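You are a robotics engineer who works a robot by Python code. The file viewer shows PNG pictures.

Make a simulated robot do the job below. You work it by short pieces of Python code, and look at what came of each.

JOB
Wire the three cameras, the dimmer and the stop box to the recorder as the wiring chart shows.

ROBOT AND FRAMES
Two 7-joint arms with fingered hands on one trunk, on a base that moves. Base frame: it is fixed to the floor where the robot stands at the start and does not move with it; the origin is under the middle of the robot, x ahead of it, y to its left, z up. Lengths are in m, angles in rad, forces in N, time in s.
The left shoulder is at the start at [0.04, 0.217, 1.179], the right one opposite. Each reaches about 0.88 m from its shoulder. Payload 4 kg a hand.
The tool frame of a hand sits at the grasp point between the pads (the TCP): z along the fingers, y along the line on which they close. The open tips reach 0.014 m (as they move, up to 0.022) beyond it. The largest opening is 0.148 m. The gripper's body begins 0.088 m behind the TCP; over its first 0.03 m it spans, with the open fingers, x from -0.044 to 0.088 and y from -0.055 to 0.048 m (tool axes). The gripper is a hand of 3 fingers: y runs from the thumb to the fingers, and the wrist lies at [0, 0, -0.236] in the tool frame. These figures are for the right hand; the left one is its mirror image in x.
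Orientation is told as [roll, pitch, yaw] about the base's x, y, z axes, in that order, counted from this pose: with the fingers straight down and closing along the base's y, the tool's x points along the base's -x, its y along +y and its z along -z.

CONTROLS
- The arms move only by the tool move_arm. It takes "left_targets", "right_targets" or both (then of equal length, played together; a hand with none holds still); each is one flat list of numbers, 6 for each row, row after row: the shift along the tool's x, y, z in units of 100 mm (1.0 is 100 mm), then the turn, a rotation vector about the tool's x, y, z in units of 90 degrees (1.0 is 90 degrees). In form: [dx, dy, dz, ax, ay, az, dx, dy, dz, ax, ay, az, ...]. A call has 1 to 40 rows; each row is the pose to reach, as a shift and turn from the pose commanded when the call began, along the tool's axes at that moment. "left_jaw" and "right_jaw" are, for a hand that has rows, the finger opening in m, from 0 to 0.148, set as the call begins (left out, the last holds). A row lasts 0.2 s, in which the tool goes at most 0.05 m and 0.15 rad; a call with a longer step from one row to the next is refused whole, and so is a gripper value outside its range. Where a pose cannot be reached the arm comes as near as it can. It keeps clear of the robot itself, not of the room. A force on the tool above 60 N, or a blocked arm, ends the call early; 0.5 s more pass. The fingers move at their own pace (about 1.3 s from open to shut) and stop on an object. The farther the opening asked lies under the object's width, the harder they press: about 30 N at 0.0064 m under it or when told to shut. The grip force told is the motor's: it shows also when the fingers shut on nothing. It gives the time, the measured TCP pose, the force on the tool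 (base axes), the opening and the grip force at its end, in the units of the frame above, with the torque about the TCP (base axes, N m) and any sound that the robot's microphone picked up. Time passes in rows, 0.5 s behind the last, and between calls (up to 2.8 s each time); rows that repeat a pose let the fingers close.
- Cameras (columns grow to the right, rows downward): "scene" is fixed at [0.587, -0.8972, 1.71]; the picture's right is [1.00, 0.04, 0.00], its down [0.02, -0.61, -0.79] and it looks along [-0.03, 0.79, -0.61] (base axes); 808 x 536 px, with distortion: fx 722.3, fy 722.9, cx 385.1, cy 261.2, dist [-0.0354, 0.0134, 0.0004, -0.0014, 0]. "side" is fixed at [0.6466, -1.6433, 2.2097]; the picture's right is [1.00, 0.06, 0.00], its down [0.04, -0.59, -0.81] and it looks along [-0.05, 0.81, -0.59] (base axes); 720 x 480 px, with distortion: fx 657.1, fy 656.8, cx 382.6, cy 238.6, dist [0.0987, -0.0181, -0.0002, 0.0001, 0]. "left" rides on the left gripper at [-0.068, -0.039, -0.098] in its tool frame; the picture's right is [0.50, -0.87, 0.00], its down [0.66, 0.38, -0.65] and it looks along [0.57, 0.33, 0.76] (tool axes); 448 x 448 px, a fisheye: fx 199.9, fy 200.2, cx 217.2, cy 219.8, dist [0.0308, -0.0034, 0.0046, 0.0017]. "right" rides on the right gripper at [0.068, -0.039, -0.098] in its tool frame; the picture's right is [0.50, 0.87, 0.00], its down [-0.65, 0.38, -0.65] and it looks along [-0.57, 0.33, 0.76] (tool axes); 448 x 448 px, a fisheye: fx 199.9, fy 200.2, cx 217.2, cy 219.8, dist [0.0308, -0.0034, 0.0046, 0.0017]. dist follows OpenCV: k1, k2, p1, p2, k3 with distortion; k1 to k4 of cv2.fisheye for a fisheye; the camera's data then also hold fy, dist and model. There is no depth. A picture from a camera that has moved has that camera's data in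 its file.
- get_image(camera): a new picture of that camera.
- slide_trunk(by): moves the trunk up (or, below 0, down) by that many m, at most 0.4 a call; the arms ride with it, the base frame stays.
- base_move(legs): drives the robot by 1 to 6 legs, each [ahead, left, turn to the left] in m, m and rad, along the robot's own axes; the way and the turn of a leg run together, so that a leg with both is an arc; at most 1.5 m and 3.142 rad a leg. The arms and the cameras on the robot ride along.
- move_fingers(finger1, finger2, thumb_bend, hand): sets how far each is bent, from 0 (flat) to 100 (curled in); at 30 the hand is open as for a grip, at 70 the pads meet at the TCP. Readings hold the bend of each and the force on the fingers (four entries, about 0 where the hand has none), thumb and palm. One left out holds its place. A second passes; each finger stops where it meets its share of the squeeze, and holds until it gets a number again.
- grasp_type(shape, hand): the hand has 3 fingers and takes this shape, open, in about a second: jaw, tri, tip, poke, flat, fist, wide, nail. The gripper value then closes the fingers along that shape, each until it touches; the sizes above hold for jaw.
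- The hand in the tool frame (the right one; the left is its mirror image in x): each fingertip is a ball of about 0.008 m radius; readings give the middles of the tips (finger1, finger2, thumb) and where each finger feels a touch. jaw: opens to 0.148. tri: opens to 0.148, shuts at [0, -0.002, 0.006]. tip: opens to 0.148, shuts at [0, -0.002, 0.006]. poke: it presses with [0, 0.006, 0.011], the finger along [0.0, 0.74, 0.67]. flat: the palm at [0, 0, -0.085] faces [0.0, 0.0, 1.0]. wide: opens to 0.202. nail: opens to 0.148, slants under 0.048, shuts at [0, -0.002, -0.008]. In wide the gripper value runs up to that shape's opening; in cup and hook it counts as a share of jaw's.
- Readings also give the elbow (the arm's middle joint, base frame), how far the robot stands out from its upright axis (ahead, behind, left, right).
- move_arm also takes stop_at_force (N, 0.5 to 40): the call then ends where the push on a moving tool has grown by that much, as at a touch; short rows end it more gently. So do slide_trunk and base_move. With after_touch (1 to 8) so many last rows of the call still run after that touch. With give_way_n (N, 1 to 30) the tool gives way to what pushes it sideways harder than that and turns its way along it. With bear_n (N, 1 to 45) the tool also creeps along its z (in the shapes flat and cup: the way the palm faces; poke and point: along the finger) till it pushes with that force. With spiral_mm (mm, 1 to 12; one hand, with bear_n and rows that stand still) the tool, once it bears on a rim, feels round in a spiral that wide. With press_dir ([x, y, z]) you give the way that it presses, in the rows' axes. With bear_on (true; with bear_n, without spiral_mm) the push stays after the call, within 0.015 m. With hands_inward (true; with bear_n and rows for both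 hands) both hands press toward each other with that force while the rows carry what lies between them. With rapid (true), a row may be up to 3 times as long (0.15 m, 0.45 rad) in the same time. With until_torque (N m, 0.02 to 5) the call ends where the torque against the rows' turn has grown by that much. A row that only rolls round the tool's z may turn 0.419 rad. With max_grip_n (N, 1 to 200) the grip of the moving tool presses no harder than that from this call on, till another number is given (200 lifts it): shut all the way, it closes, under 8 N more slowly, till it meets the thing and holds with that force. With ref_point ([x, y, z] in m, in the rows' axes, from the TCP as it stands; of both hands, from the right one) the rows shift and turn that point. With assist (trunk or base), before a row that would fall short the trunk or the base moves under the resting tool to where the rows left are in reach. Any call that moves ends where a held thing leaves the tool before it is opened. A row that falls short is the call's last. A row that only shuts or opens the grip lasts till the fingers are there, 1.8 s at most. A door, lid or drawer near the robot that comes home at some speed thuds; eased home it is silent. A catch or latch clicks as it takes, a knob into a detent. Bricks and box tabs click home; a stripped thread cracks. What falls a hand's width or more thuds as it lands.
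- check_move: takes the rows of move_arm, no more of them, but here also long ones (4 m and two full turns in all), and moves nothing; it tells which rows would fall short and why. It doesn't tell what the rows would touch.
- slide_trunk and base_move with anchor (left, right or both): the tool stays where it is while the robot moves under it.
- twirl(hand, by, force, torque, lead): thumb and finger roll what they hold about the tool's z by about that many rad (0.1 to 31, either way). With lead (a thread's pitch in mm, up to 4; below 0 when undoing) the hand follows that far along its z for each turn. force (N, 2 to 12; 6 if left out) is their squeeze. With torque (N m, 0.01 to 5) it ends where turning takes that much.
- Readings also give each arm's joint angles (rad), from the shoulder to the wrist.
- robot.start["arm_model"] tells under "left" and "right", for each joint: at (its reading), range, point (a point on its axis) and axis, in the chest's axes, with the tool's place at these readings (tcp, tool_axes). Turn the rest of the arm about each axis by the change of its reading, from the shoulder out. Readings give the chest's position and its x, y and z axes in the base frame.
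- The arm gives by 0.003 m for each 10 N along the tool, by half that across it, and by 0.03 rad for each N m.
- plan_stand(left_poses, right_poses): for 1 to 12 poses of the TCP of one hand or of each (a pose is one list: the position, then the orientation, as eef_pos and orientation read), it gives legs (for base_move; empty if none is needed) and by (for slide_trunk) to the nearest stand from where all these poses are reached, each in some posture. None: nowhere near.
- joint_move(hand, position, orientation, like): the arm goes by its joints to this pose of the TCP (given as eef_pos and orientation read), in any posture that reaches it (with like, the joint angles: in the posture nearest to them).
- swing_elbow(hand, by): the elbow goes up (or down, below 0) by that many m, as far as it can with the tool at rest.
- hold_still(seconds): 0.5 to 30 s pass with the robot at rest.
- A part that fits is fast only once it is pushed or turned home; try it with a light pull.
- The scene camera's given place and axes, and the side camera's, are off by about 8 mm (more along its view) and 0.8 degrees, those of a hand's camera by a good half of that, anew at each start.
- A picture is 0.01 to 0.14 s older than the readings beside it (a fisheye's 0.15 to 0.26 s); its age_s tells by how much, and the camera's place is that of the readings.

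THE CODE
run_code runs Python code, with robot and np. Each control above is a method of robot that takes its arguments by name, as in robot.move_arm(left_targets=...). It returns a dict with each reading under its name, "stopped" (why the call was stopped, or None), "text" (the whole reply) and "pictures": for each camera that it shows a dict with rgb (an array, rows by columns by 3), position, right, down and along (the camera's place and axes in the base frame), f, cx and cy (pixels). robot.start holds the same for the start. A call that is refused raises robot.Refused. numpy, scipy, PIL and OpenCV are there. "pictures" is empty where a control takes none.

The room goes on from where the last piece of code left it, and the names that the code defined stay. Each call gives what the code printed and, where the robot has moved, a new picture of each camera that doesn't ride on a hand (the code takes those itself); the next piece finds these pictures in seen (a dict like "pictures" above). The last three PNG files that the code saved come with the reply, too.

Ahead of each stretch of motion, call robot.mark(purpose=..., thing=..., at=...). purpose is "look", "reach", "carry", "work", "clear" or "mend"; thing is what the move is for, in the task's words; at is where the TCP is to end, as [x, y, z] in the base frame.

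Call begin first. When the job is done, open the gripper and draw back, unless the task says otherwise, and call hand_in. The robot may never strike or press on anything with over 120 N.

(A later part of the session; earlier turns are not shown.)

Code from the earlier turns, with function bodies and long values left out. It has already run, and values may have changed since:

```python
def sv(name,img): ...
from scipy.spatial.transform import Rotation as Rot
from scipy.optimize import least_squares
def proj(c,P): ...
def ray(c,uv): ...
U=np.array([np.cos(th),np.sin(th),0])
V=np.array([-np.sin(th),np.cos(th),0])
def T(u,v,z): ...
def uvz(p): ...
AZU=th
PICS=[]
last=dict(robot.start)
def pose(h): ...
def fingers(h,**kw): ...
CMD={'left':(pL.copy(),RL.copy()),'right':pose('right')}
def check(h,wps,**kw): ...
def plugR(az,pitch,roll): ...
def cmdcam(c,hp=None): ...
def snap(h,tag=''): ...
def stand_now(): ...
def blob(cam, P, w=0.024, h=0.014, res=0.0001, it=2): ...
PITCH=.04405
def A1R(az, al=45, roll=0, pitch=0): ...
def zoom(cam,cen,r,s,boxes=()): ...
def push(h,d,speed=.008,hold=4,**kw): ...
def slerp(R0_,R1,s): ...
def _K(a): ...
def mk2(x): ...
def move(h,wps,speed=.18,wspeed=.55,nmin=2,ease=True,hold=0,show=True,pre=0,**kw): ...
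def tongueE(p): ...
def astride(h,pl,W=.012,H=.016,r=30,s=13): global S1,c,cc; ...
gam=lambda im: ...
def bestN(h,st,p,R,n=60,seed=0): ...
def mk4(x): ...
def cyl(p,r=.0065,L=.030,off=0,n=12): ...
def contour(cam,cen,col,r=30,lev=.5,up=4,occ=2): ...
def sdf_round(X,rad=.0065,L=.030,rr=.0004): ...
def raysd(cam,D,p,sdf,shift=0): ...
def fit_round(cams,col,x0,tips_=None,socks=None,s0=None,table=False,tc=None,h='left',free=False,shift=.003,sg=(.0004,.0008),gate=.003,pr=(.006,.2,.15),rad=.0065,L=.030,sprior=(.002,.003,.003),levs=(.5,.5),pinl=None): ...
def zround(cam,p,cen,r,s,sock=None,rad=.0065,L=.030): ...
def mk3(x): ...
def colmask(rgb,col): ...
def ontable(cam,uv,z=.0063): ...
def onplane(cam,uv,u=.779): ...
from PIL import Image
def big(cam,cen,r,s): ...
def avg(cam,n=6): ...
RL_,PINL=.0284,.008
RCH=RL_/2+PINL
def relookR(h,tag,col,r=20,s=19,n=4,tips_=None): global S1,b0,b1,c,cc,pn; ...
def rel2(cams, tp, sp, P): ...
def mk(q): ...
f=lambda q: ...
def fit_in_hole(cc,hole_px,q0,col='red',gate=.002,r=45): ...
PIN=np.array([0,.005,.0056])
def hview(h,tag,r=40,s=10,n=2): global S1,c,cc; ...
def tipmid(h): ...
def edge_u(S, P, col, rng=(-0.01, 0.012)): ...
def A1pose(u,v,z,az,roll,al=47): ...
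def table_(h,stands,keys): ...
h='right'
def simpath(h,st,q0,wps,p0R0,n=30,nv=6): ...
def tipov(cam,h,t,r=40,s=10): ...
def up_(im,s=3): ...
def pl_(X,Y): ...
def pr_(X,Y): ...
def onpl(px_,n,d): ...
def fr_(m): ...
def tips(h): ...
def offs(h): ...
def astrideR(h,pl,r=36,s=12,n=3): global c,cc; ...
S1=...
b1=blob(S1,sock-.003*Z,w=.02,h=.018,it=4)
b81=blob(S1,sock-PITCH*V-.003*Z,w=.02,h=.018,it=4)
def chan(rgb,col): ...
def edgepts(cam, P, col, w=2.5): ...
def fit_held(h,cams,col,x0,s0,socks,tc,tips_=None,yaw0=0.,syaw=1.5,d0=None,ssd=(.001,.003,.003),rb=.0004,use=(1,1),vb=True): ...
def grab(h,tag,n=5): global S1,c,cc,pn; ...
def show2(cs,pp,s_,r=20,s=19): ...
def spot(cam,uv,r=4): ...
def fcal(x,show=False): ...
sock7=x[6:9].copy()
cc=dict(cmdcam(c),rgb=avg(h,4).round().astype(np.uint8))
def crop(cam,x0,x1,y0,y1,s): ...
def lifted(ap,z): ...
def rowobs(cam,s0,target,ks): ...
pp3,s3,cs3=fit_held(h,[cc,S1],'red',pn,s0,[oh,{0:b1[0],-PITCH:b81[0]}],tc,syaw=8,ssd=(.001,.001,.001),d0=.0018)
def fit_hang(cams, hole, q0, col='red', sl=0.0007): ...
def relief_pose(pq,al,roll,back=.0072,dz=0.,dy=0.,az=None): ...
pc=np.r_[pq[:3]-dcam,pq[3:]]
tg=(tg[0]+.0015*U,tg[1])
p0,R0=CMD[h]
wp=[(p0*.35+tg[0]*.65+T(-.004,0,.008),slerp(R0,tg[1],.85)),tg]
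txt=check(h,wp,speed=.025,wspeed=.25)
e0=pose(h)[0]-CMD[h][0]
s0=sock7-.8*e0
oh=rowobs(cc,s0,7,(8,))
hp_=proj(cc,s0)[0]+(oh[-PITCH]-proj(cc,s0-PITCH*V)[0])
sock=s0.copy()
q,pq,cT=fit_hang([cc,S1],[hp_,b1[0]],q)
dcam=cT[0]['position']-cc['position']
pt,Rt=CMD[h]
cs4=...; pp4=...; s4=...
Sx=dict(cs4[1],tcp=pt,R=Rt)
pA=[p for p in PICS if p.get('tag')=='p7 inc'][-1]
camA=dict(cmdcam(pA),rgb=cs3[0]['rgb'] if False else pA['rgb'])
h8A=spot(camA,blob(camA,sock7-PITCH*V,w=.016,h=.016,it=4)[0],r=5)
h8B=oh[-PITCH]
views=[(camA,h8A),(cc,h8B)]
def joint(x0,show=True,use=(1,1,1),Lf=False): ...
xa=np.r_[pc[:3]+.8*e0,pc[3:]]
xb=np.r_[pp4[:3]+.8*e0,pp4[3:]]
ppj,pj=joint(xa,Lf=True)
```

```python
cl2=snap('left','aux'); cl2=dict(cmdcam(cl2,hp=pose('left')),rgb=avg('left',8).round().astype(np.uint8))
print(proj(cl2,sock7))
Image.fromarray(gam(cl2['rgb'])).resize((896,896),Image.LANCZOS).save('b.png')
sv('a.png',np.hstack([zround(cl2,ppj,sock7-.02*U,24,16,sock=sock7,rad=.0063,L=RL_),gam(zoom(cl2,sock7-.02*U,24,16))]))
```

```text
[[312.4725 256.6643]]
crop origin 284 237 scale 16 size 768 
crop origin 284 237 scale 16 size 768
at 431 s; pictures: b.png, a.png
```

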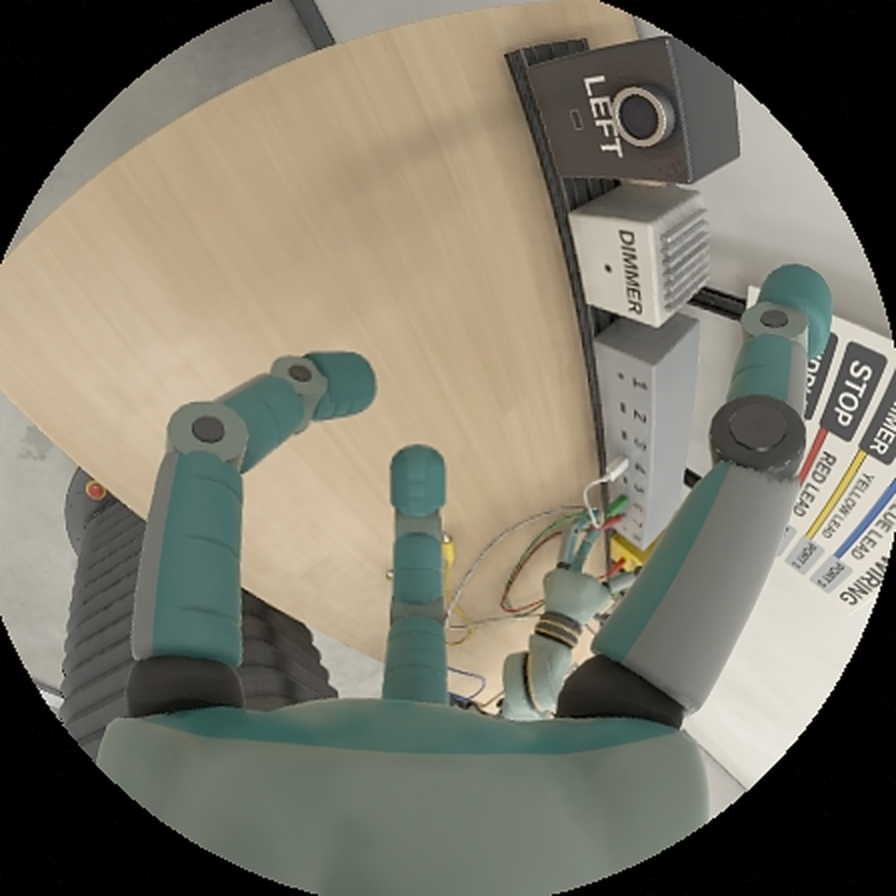

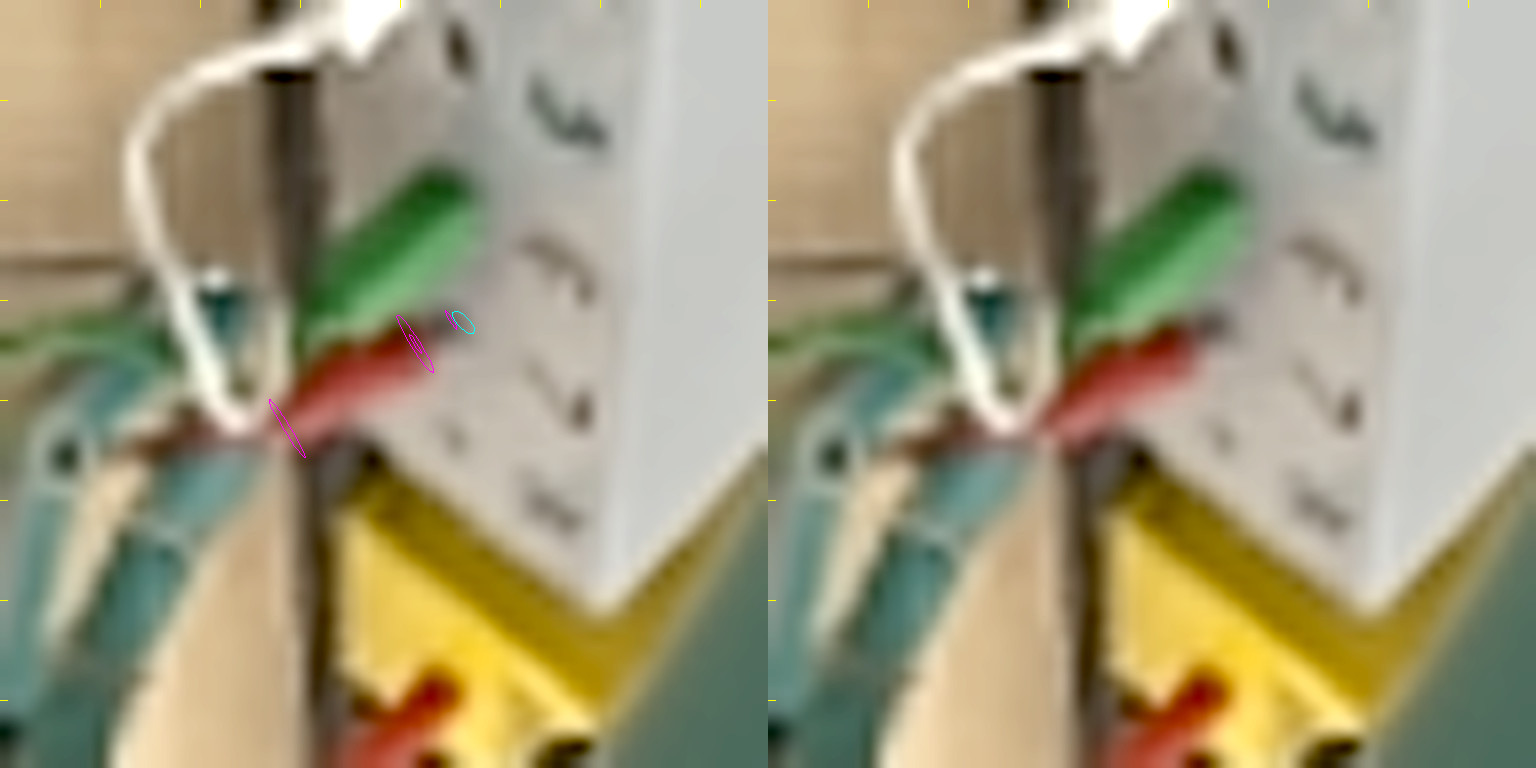

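```python
ppj,pj=joint(xa); pcj=np.r_[ppj[:3]-pj[8:11],ppj[3:]]
tg=relief_pose(pcj,66,-3,back=.0076,dz=0.); print(uvz(tg[0]-CMD[h][0])*1e3)
r=move(h,[tg],speed=.015,wspeed=.2,hold=2); tips(h)
grab(h,'p7 re2',n=6); e1=pose(h)[0]-CMD[h][0]; s0=sock7-.8*e1; oh=rowobs(cc,s0,7,(8,))
views=[(camA,h8A),(cc,oh[-PITCH])]; e0=e1
ppk,pk_=joint(ppj); pck=np.r_[ppk[:3]-pk_[8:11],ppk[3:]]
sv('a.png',np.hstack([zround(cc,pck,pck[:3],44,9,rad=.0063,L=RL_),gam(zoom(S1,ppk[:3],33,12))]))
```

```text
az 6.9 pitch 19.7 [1.4 2.3] tip-sock [-0.6 -0.  -1.3] cost 9.2 [42, 212, 72] bias [ 0.07 -0.   29.13] pinch [-19.6   3.   -6.4]
[-3.9625 -3.8112  5.2453]
t 432.4 right uvz [ 0.7364 -0.1849  0.8243] F [-0.4  0.4 -0.2] w 0.1166 gf 0.1 q [ 0.96  0.25 -1.46  1.46  0.15 -1.12 -1.49]
  rows 5 err mm [-0.4 -1.3 -1.4] rot [-0.002 -0.     0.001]
bend [63.0, 63.0, 13.0] rho [0.0207 0.0213 0.1185] z [ 0.0062  0.0055 -0.0185] ff [0.0, 0.0, 0.0, 0.0, 0.0, 0.1] sep 36.6 touch None
az 7.3 pitch 18.7 [1.5 2.2] tip-sock [-0.5  0.  -1.1] cost 7.6 [42, 207, 77] bias [ 0.01  0.   28.66] pinch [-21.7   0.4  -1.4]
crop origin 161 147 scale 9 size 792 
crop origin 467 256 scale 12 size 792
at 432 s; pictures: scene, side, a.png
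```

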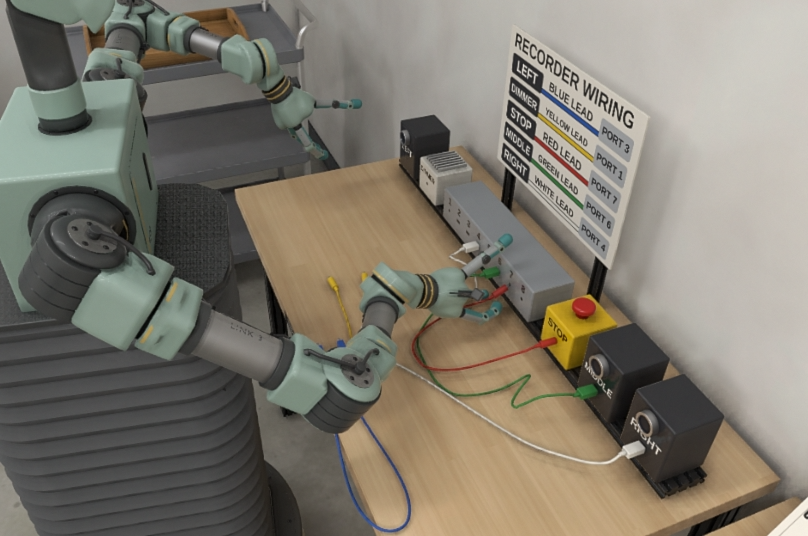

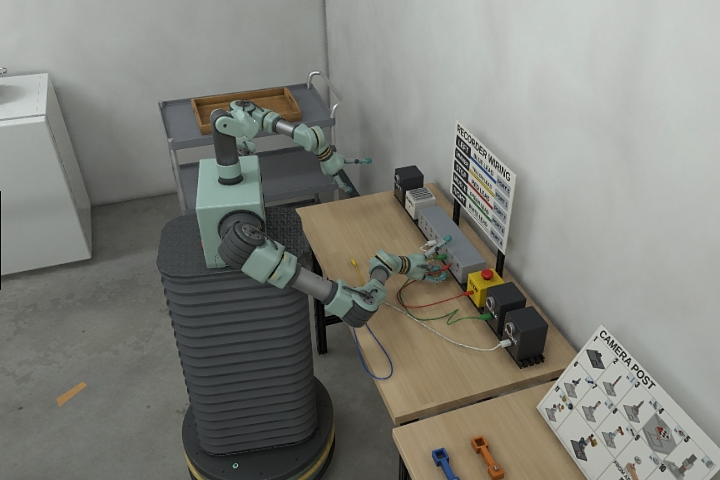

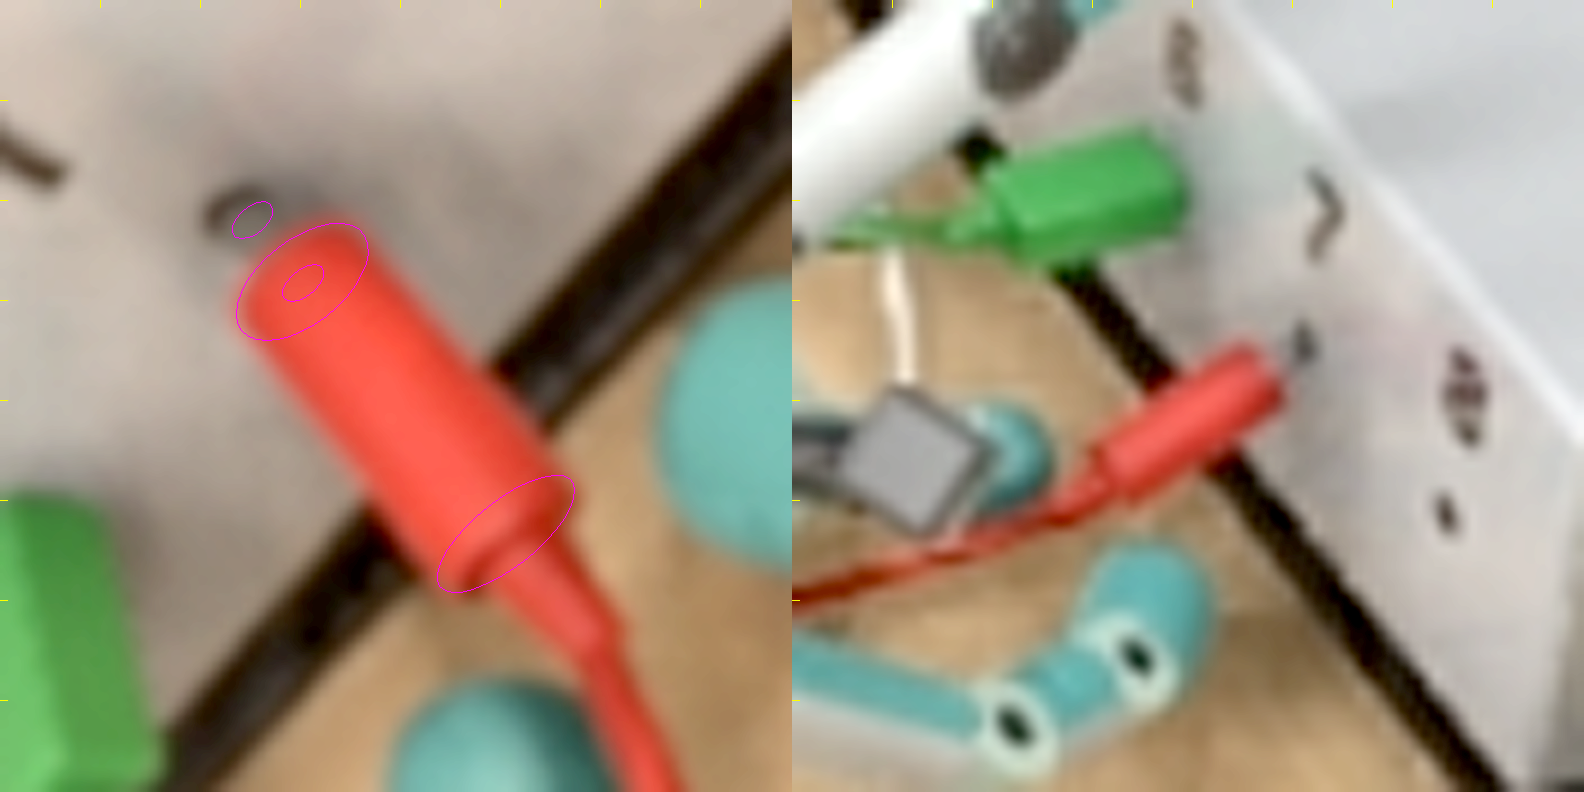

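```python
r=fingers(h,finger1=71,finger2=71); offs(h)
grab(h,'p7 re3',n=4)
sv('a.png',np.hstack([zround(cc,pck,pck[:3],44,9,rad=.0063,L=RL_),gam(zoom(S1,ppk[:3],33,12))]))
```

```text
bend [69.0, 69.0, 14.0] rho [0.0095 0.01   0.1185] z [ 0.006   0.0055 -0.0185] ff [5.4, 5.3, 0.0, 0.0, 0.0, 0.0] sep 17.8 touch [[0.0037, 0.0001, 0.0066], [-0.0037, 0.0021, 0.0063], None]
tips [[8.8, 3.6, 6.0], [-9.0, 4.3, 5.5]] touch-centre [ 0.1 -2.9  0.7] below axis -1.6 F [-3.  -0.3  0.9]
crop origin 161 147 scale 9 size 792 
crop origin 467 256 scale 12 size 792
at 434 s; pictures: scene, side, a.png
```

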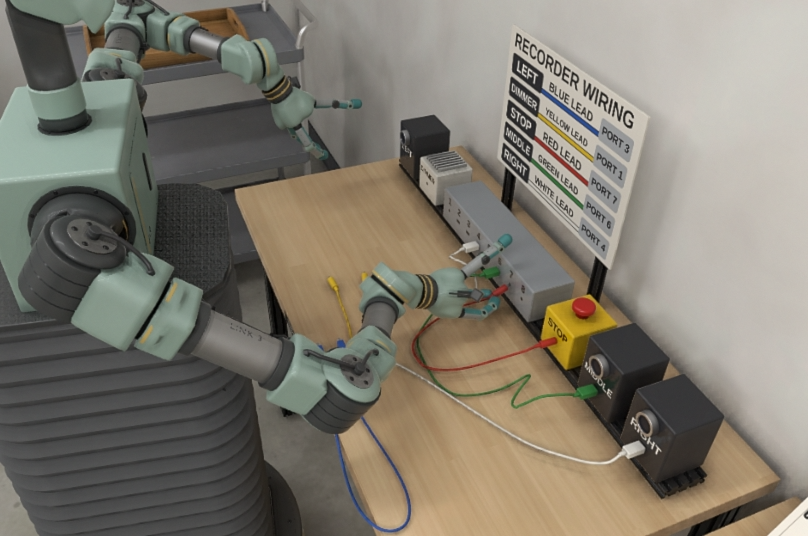

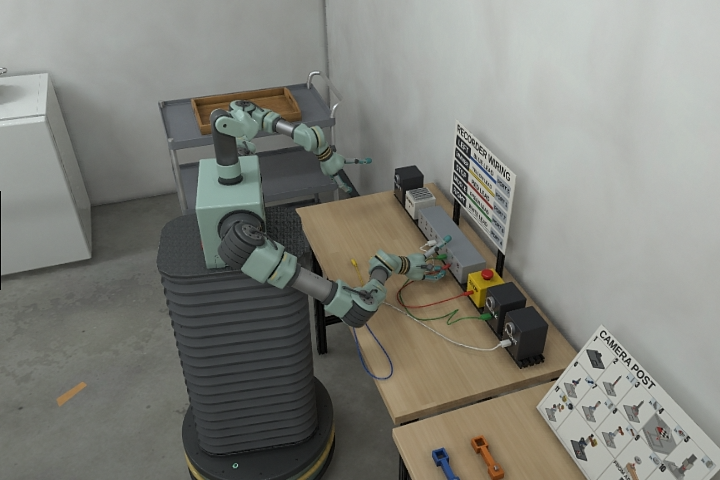

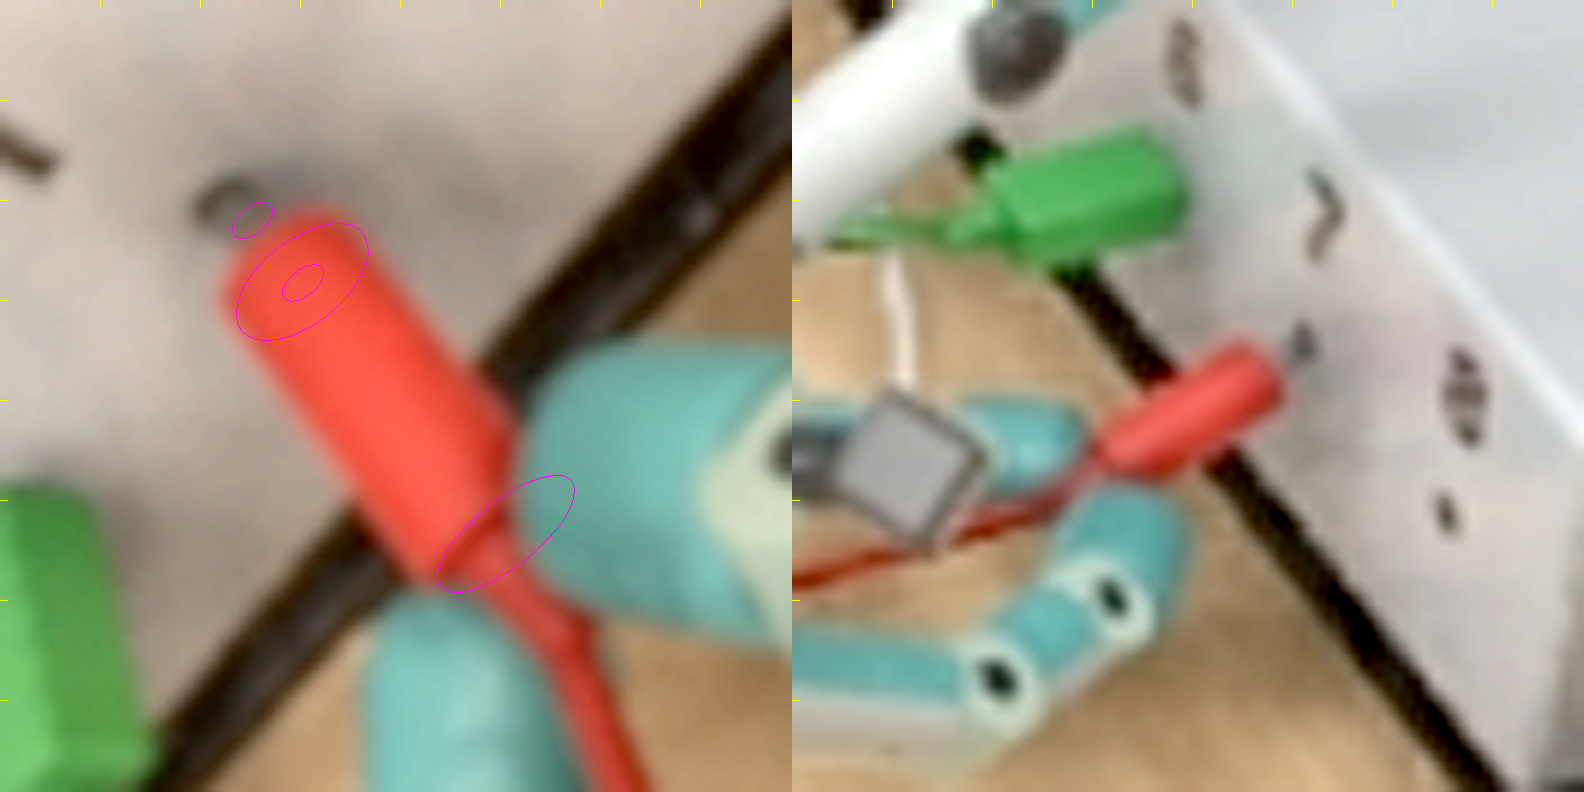

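```python
e1=pose(h)[0]-CMD[h][0]; s0=sock7-.8*e1; oh=rowobs(cc,s0,7,(8,)); hp_=proj(cc,s0)[0]+(oh[-PITCH]-proj(cc,s0-PITCH*V)[0])
sock=s0.copy(); q,pq,cT=fit_hang([cc,S1],[hp_,b1[0]],[0,AZU+.12,.3,0,0]); dcam=cT[0]['position']-cc['position']; pt,Rt=CMD[h]
print('pinch in plug',((pt+dcam+Rt@np.mean(last['right_touch'][:2],0)-pq[:3])@plugR(pq[3],pq[4],0)*1e3).round(1)); tipmid(h)
m_=pose(h)[0]+pose(h)[1]@np.mean(last['right_touch'][:2],0); d_=uvz(sock7-m_); print('line from touch to mouth: az %.1f pitch %.1f len %.1f'%(np.degrees(np.arctan2(d_[1],d_[0])),np.degrees(np.arctan2(d_[2],d_[0])),np.linalg.norm(d_)*1e3))
```

```text
depth -1.3 az 8.3 pitch 15.4 [-0.2 -0.2] rms 0.20 [141, 55] sd 0.8 [1.7 2.3] cam shift [-0.4  0.4 -0.3]
pinch in plug [-18.6   1.8  -3. ]
tipmid [ 0.7388 -0.1835  0.8173] rel sock [-42.6  -4.8 -18.7] meanF [-0.6 -0.1  0.1]
line from touch to mouth: az 6.6 pitch 20.1 len 42.3
at 434 s; pictures: none, as the robot has not moved
```

```python
p0,R0=CMD[h]; piv=sock7-e1
Q=plugR(AZU,0,0)@plugR(AZU+np.radians(7),np.radians(18.8),0).T; rv=Rot.from_matrix(Q).as_rotvec()
wp=[(piv+Rot.from_rotvec(rv*k).apply(p0-piv)+.0015*k*U,Rot.from_rotvec(rv*k).as_matrix()@R0) for k in(.33,.67,1)]
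print(uvz(wp[-1][0]),check(h,wp+[(wp[-1][0]+T(.03,0,.01),wp[-1][1])],speed=.02)[:100])
robot.mark(purpose='work',thing='red lead plug: swing into line with port 7',at=[float(a) for a in wp[-1][0]])
r=move(h,wp,speed=.02,wspeed=.25,hold=3); tips(h); offs(h); sock=sock7.copy(); tipmid(h)
grab(h,'p7 line',n=4); cl2=dict(cl2,rgb=avg('left',4).round().astype(np.uint8))
pz=np.r_[sock7-RCH*U,AZU,0,0]
def view3(pz,r=36):
    Sx=dict(S1,position=cT[1]['position']); e=pose(h)[0]-CMD[h][0]; cx_=dict(cc,position=cc['position']+.8*e)
    sv('a.png',np.hstack([zround(cx_,pz,pz[:3],r,int(520/r/2)+1,sock=sock,rad=.0063,L=RL_)[:520,:520],zround(Sx,pz,pz[:3],20,13,sock=sock,rad=.0063,L=RL_),zround(cl2,pz,pz[:3],13,20,sock=sock,rad=.0063,L=RL_)]))
view3(pz)
```

```text
[ 0.7369 -0.1781  0.8408] every row is in reach
right fingertips at the last pose, as now bent (base frame): [[0.78, 0.135, 0.
t 436.0 right uvz [ 0.7355 -0.1786  0.8413] F [-2.4 -1.2 -0.8] w 0.1116 gf 7.5 q [ 1.08  0.15 -1.37  1.4   0.74 -1.44 -1.61]
  rows 10 err mm [-1.3 -0.4  0.5] rot [ 0.004  0.003 -0.   ]
bend [69.0, 69.0, 10.0] rho [0.0103 0.0103 0.1184] z [ 0.0053  0.0063 -0.019 ] ff [7.6, 6.7, 0.1, 0.0, 0.1, 0.0] sep 18.4 touch [[0.0043, 0.0014, 0.007], [-0.0028, 0.0026, 0.007], None]
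tips [[9.1, 4.9, 5.3], [-9.3, 4.4, 6.3]] touch-centre [ 0.8 -2.6  1.2] below axis -1.1 F [-2.4 -1.2 -0.8]
tipmid [ 0.7366 -0.1788  0.8339] rel sock [-43.5  -0.2  -0.2] meanF [-2.9  0.  -0.7]
crop origin 170 156 scale 8 size 576 
crop origin 478 268 scale 13 size 520 
crop origin 295 249 scale 20 size 520
at 436 s; pictures: scene, side, a.png
```

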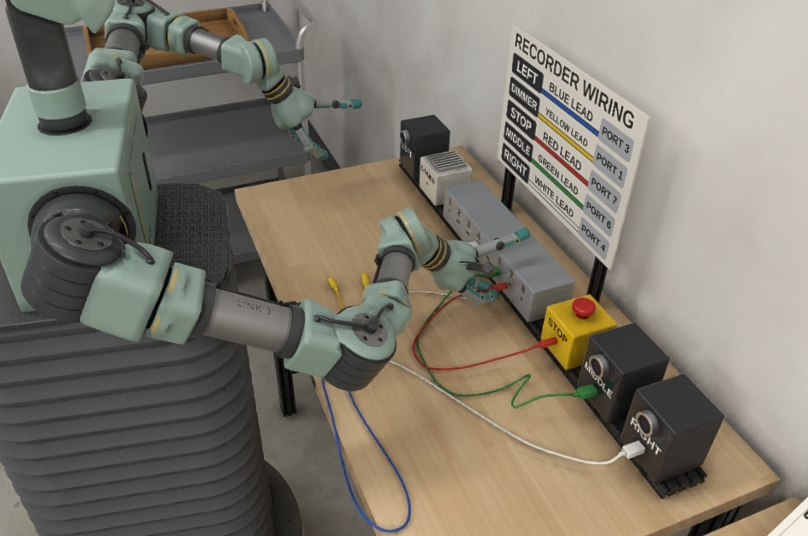

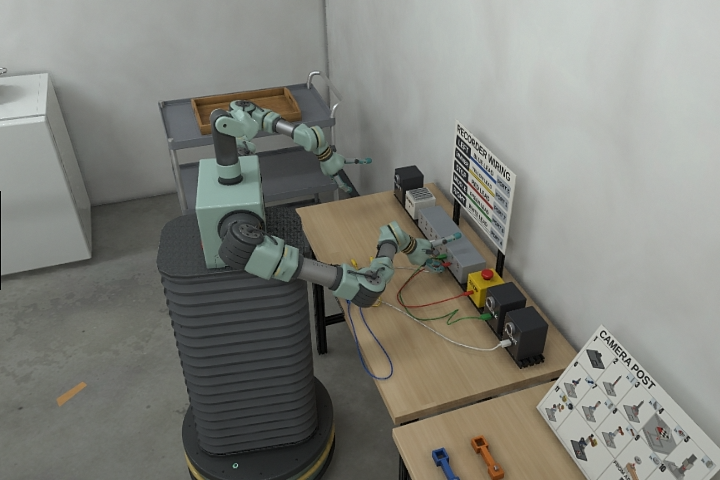

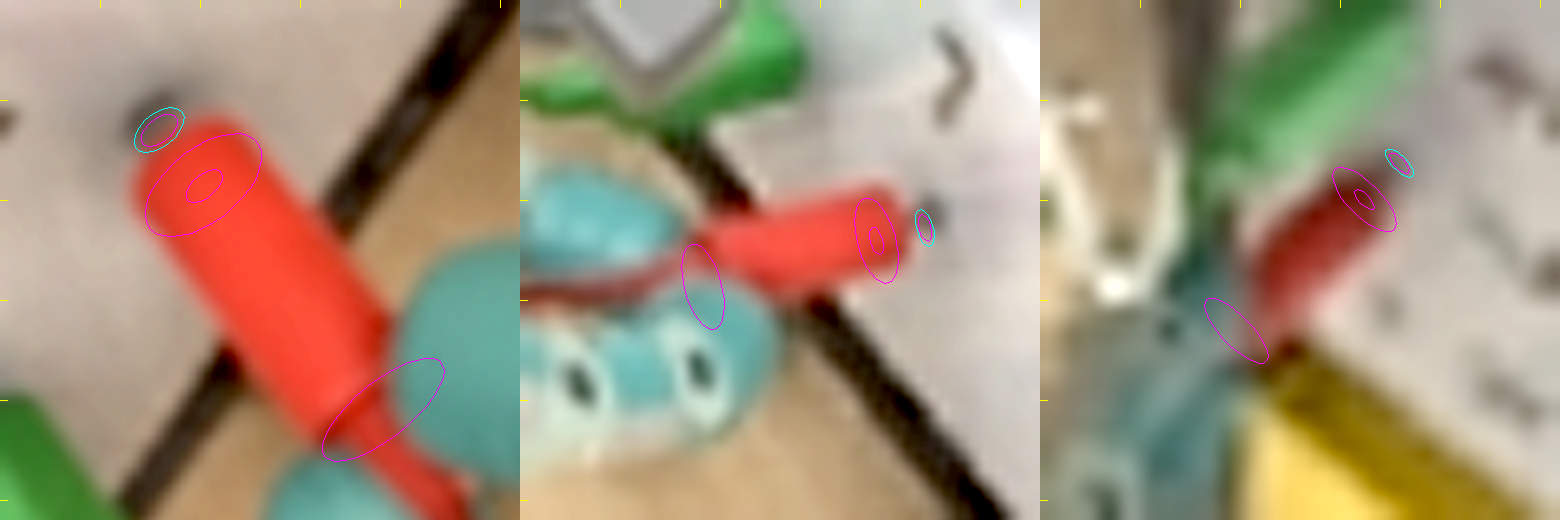

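```python
robot.mark(purpose='work',thing='red lead plug: press home in port 7',at=[float(a) for a in CMD[h][0]+.018*U])
r=push(h,[8,0,3.2],hold=3); offs(h); tipmid(h)
hview(h,'p7 p1')
```

```text
t 437.9 right uvz [ 0.7394 -0.1762  0.8422] F [-10.5  -1.4  -0.7] w 0.1146 gf 8.8 q [ 1.09  0.14 -1.37  1.37  0.75 -1.42 -1.63]
  rows 9 err mm [-5.5  1.9 -1.8] rot [0.004 0.008 0.002]
bend [67.0, 68.0, 10.0] rho [0.0132 0.0105 0.1184] z [ 0.0067  0.007  -0.019 ] ff [9.7, 7.9, 0.1, 0.0, 0.0, 0.1] sep 18.3 touch [[0.0063, 0.006, 0.0073], [-0.003, 0.005, 0.0073], None]
torque [ 0.002  0.13  -0.06 ] [[0.0103, 0.0083, 0.0067], [-0.0079, 0.0069, 0.007], [-0.0002, -0.1184, -0.019]]
tips [[10.3, 8.3, 6.7], [-7.9, 6.9, 7.0]] touch-centre [ 0.5 -2.1  0.4] below axis -1.2 F [-10.5  -1.4  -0.7]
tipmid [ 0.7392 -0.1779  0.832 ] rel sock [-40.9   0.7  -2.1] meanF [-11.   -0.1  -0. ]
crop origin 174 159 scale 10 size 800 
crop origin 475 260 scale 16 size 800
at 438 s; pictures: scene, side, a.png
```

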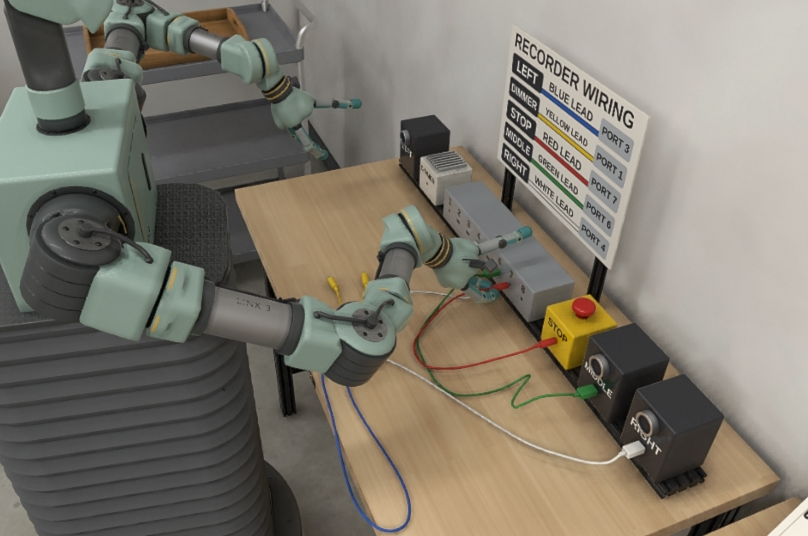

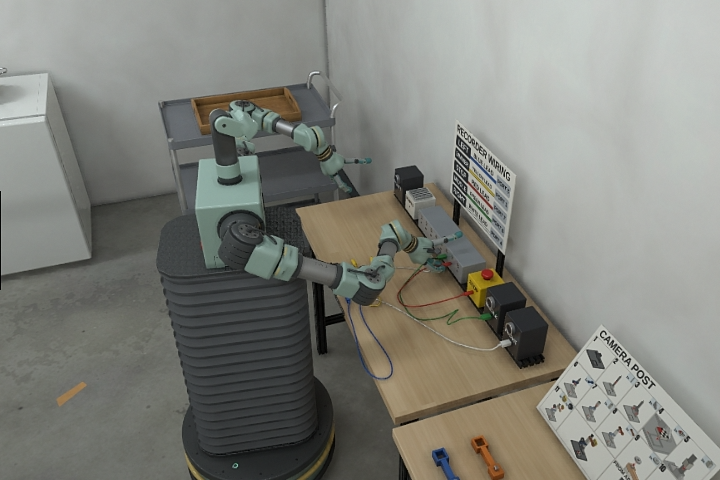

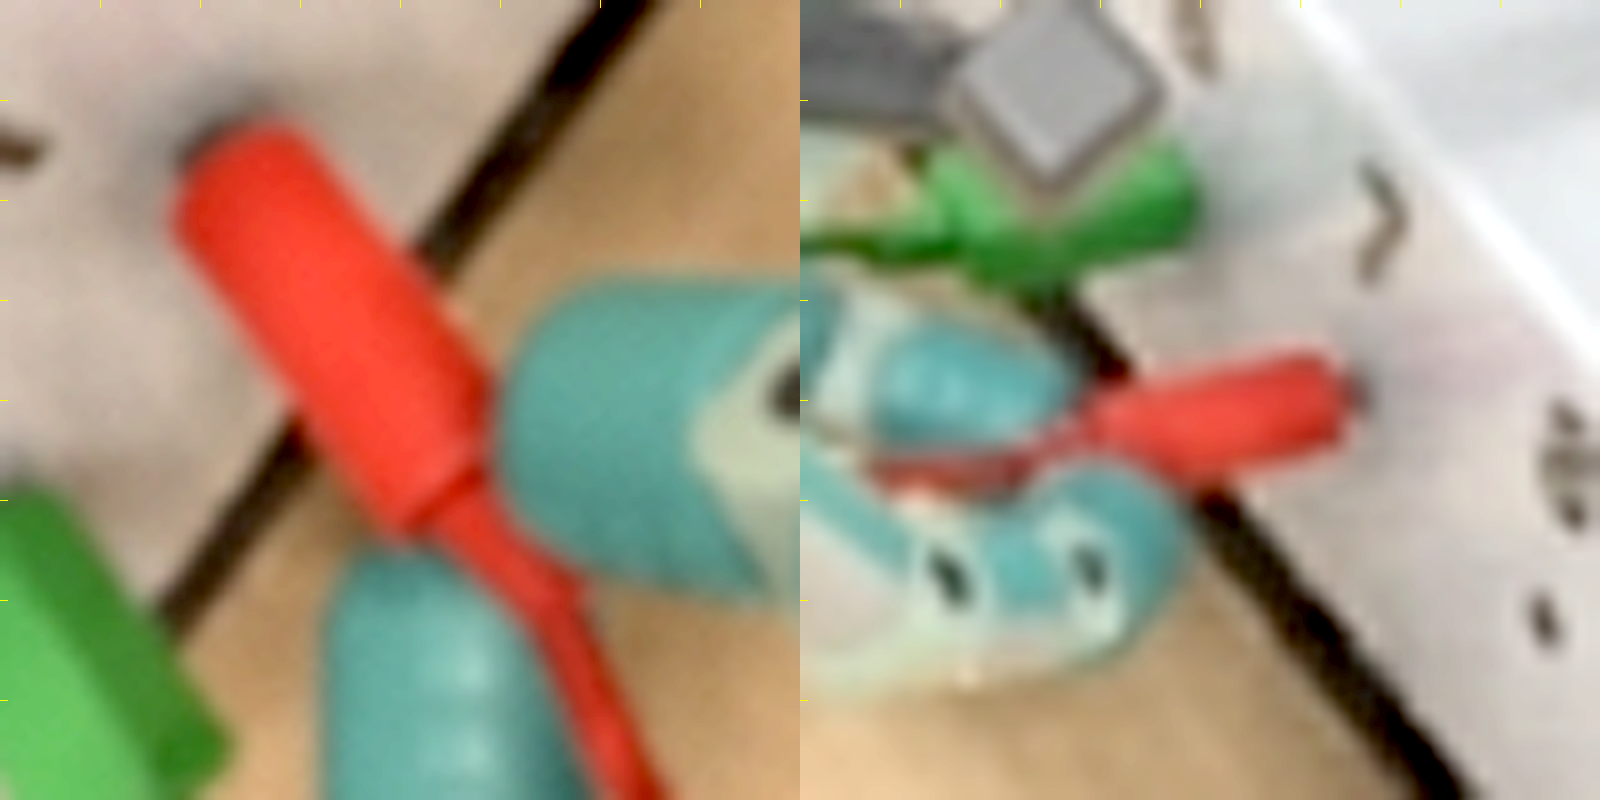

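```python
r=push(h,[14.5,-2,6.3],hold=3); offs(h); tipmid(h)
hview(h,'p7 p2',n=4)
Sx=dict(S1,cx=S1['cx']+(b1[0][0]-proj(S1,sock)[0][0]),cy=S1['cy']+(b1[0][1]-proj(S1,sock)[0][1])); print('edge',edge_u(Sx,sock,'red'))
pz=np.r_[sock-U*RL_/2,AZU,0,0]
sv('b.png',zround(Sx,pz,sock-.01*U,20,20,sock=sock,rad=.0063,L=RL_))
```

```text
t 440.6 right uvz [ 0.7507 -0.1792  0.8486] F [-21.1   0.5   0.7] w 0.122 gf 11.8 q [ 1.12  0.12 -1.37  1.31  0.78 -1.38 -1.67]
  rows 13 err mm [-8.7  1.  -1.7] rot [0.    0.019 0.005]
bend [65.0, 66.0, 11.0] rho [0.0181 0.0162 0.1184] z [ 0.0072  0.0063 -0.019 ] ff [11.3, 12.3, 0.1, 0.1, 0.0, 0.0] sep 17.2 touch [[0.0061, 0.0121, 0.0087], [-0.0057, 0.012, 0.0089], None]
torque [-0.031  0.33   0.01 ] [[0.0099, 0.0152, 0.0072], [-0.0073, 0.0145, 0.0063], [-0.0002, -0.1184, -0.019]]
tips [[9.9, 15.2, 7.2], [-7.3, 14.5, 6.3]] touch-centre [-1.1 -2.8  2. ] below axis -0.6 F [-21.1   0.5   0.7]
tipmid [ 0.7453 -0.1812  0.8333] rel sock [-34.8  -2.6  -0.8] meanF [-22.3  -0.    0.2]
crop origin 190 175 scale 10 size 800 
crop origin 475 260 scale 16 size 800 
edge 2.4
crop origin 485 265 scale 20 size 800
at 441 s; pictures: scene, side, a.png, b.png
```

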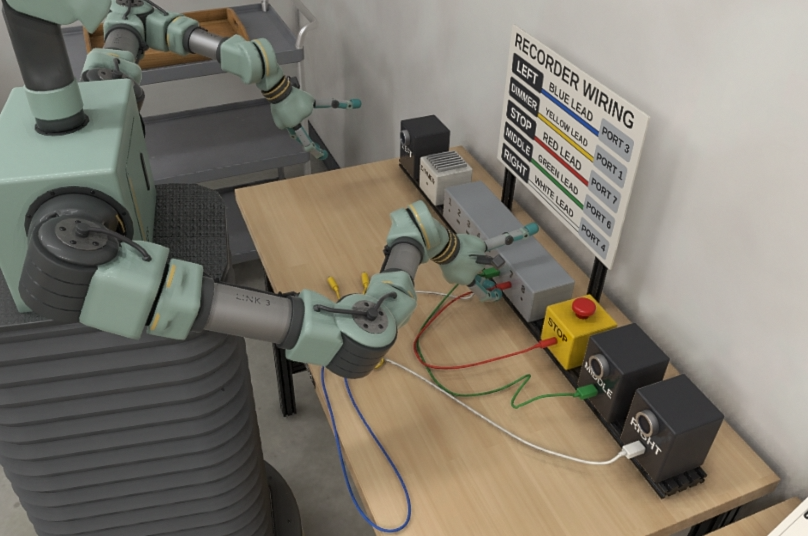

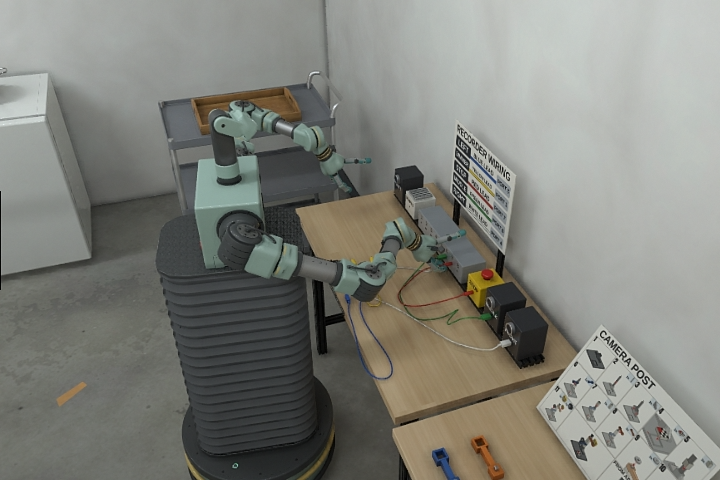

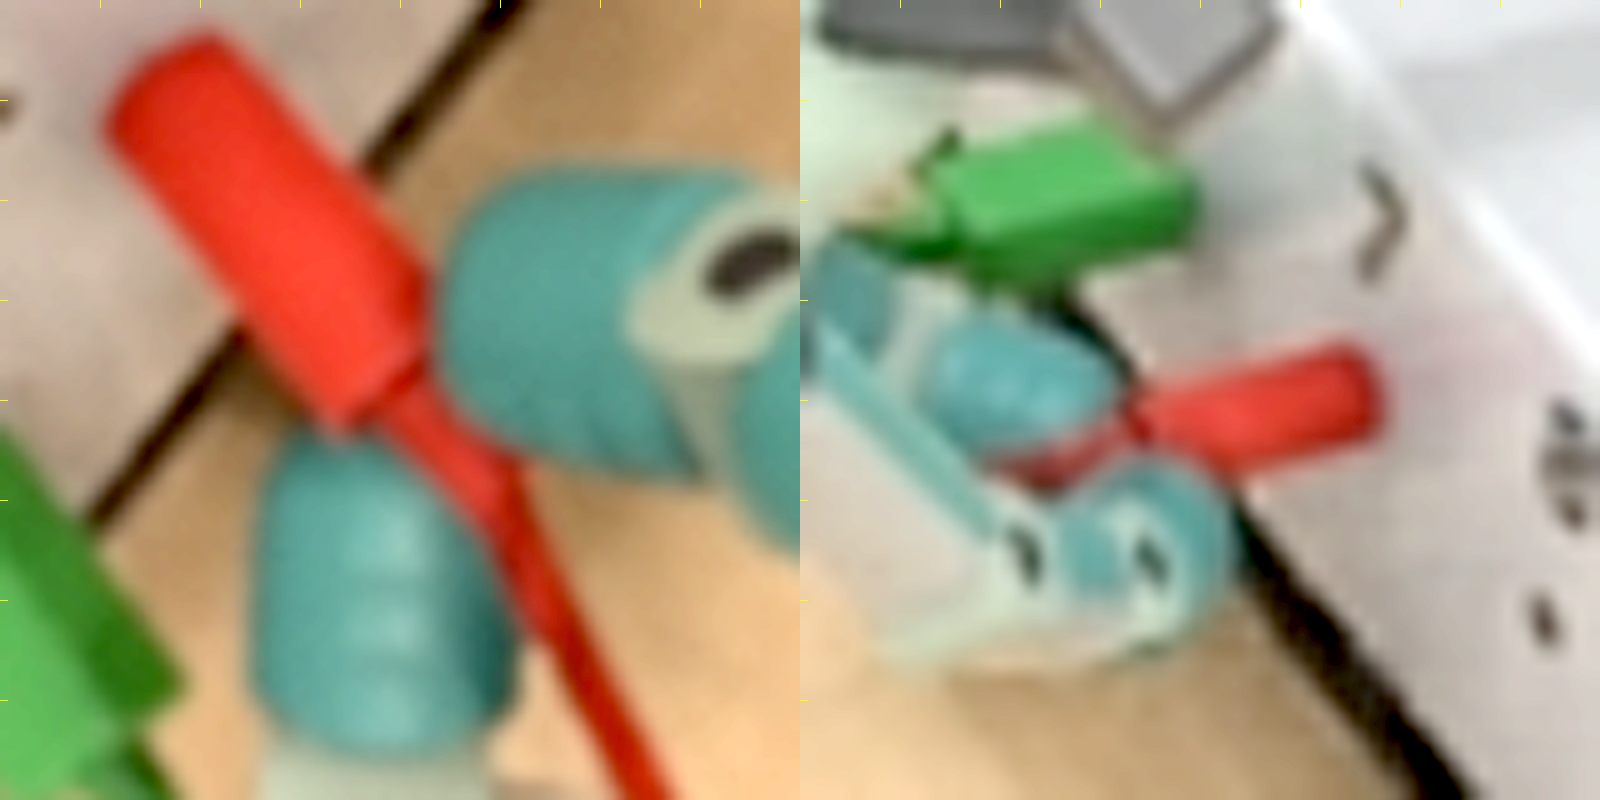

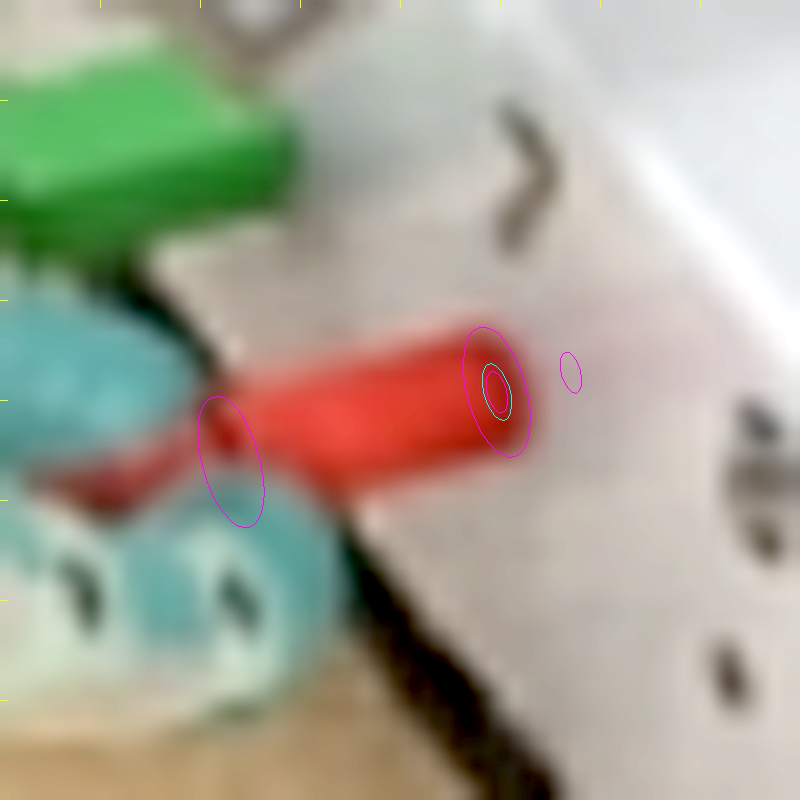

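```python
robot.mark(purpose='work',thing='red lead plug in port 7: light pull to check',at=[float(a) for a in CMD[h][0]+T(-.0205,.0025,-.012)])
r=push(h,[-20.5,2.5,-12],speed=.02,hold=3); offs(h); tipmid(h)
hview(h,'p7 pull',n=4); print('edge',edge_u(dict(Sx,rgb=S1['rgb']),sock,'red'))
```

```text
t 443.0 right uvz [ 0.7374 -0.178   0.8368] F [-1.6 -0.4 -1.8] w 0.1118 gf 1.7 q [ 1.08  0.14 -1.38  1.38  0.73 -1.42 -1.62]
  rows 9 err mm [-1.4 -0.3 -1.5] rot [ 0.004  0.003 -0.002]
bend [70.0, 71.0, 11.0] rho [0.009  0.0061 0.1184] z [ 0.0059  0.0048 -0.019 ] ff [2.1, 1.3, 0.0, 0.0, 0.1, 0.0] sep 12.4 touch [[0.0037, -0.0006, 0.0026], [-0.0004, -0.0002, 0.0025], None]
torque [-0.016  0.039  0.   ] [[0.0075, 0.0049, 0.0059], [-0.0048, 0.0038, 0.0048], [-0.0002, -0.1184, -0.019]]
tips [[7.5, 4.9, 5.9], [-4.8, 3.8, 4.8]] touch-centre [ 0.3 -4.8 -2.8] below axis -5.4 F [-1.6 -0.4 -1.8]
tipmid [ 0.7384 -0.1796  0.83  ] rel sock [-41.7  -1.   -4.1] meanF [ 0.2 -0.2 -1.4]
crop origin 164 152 scale 10 size 800 
crop origin 475 260 scale 16 size 800 
edge 2.3
at 443 s; pictures: scene, side, a.png
```

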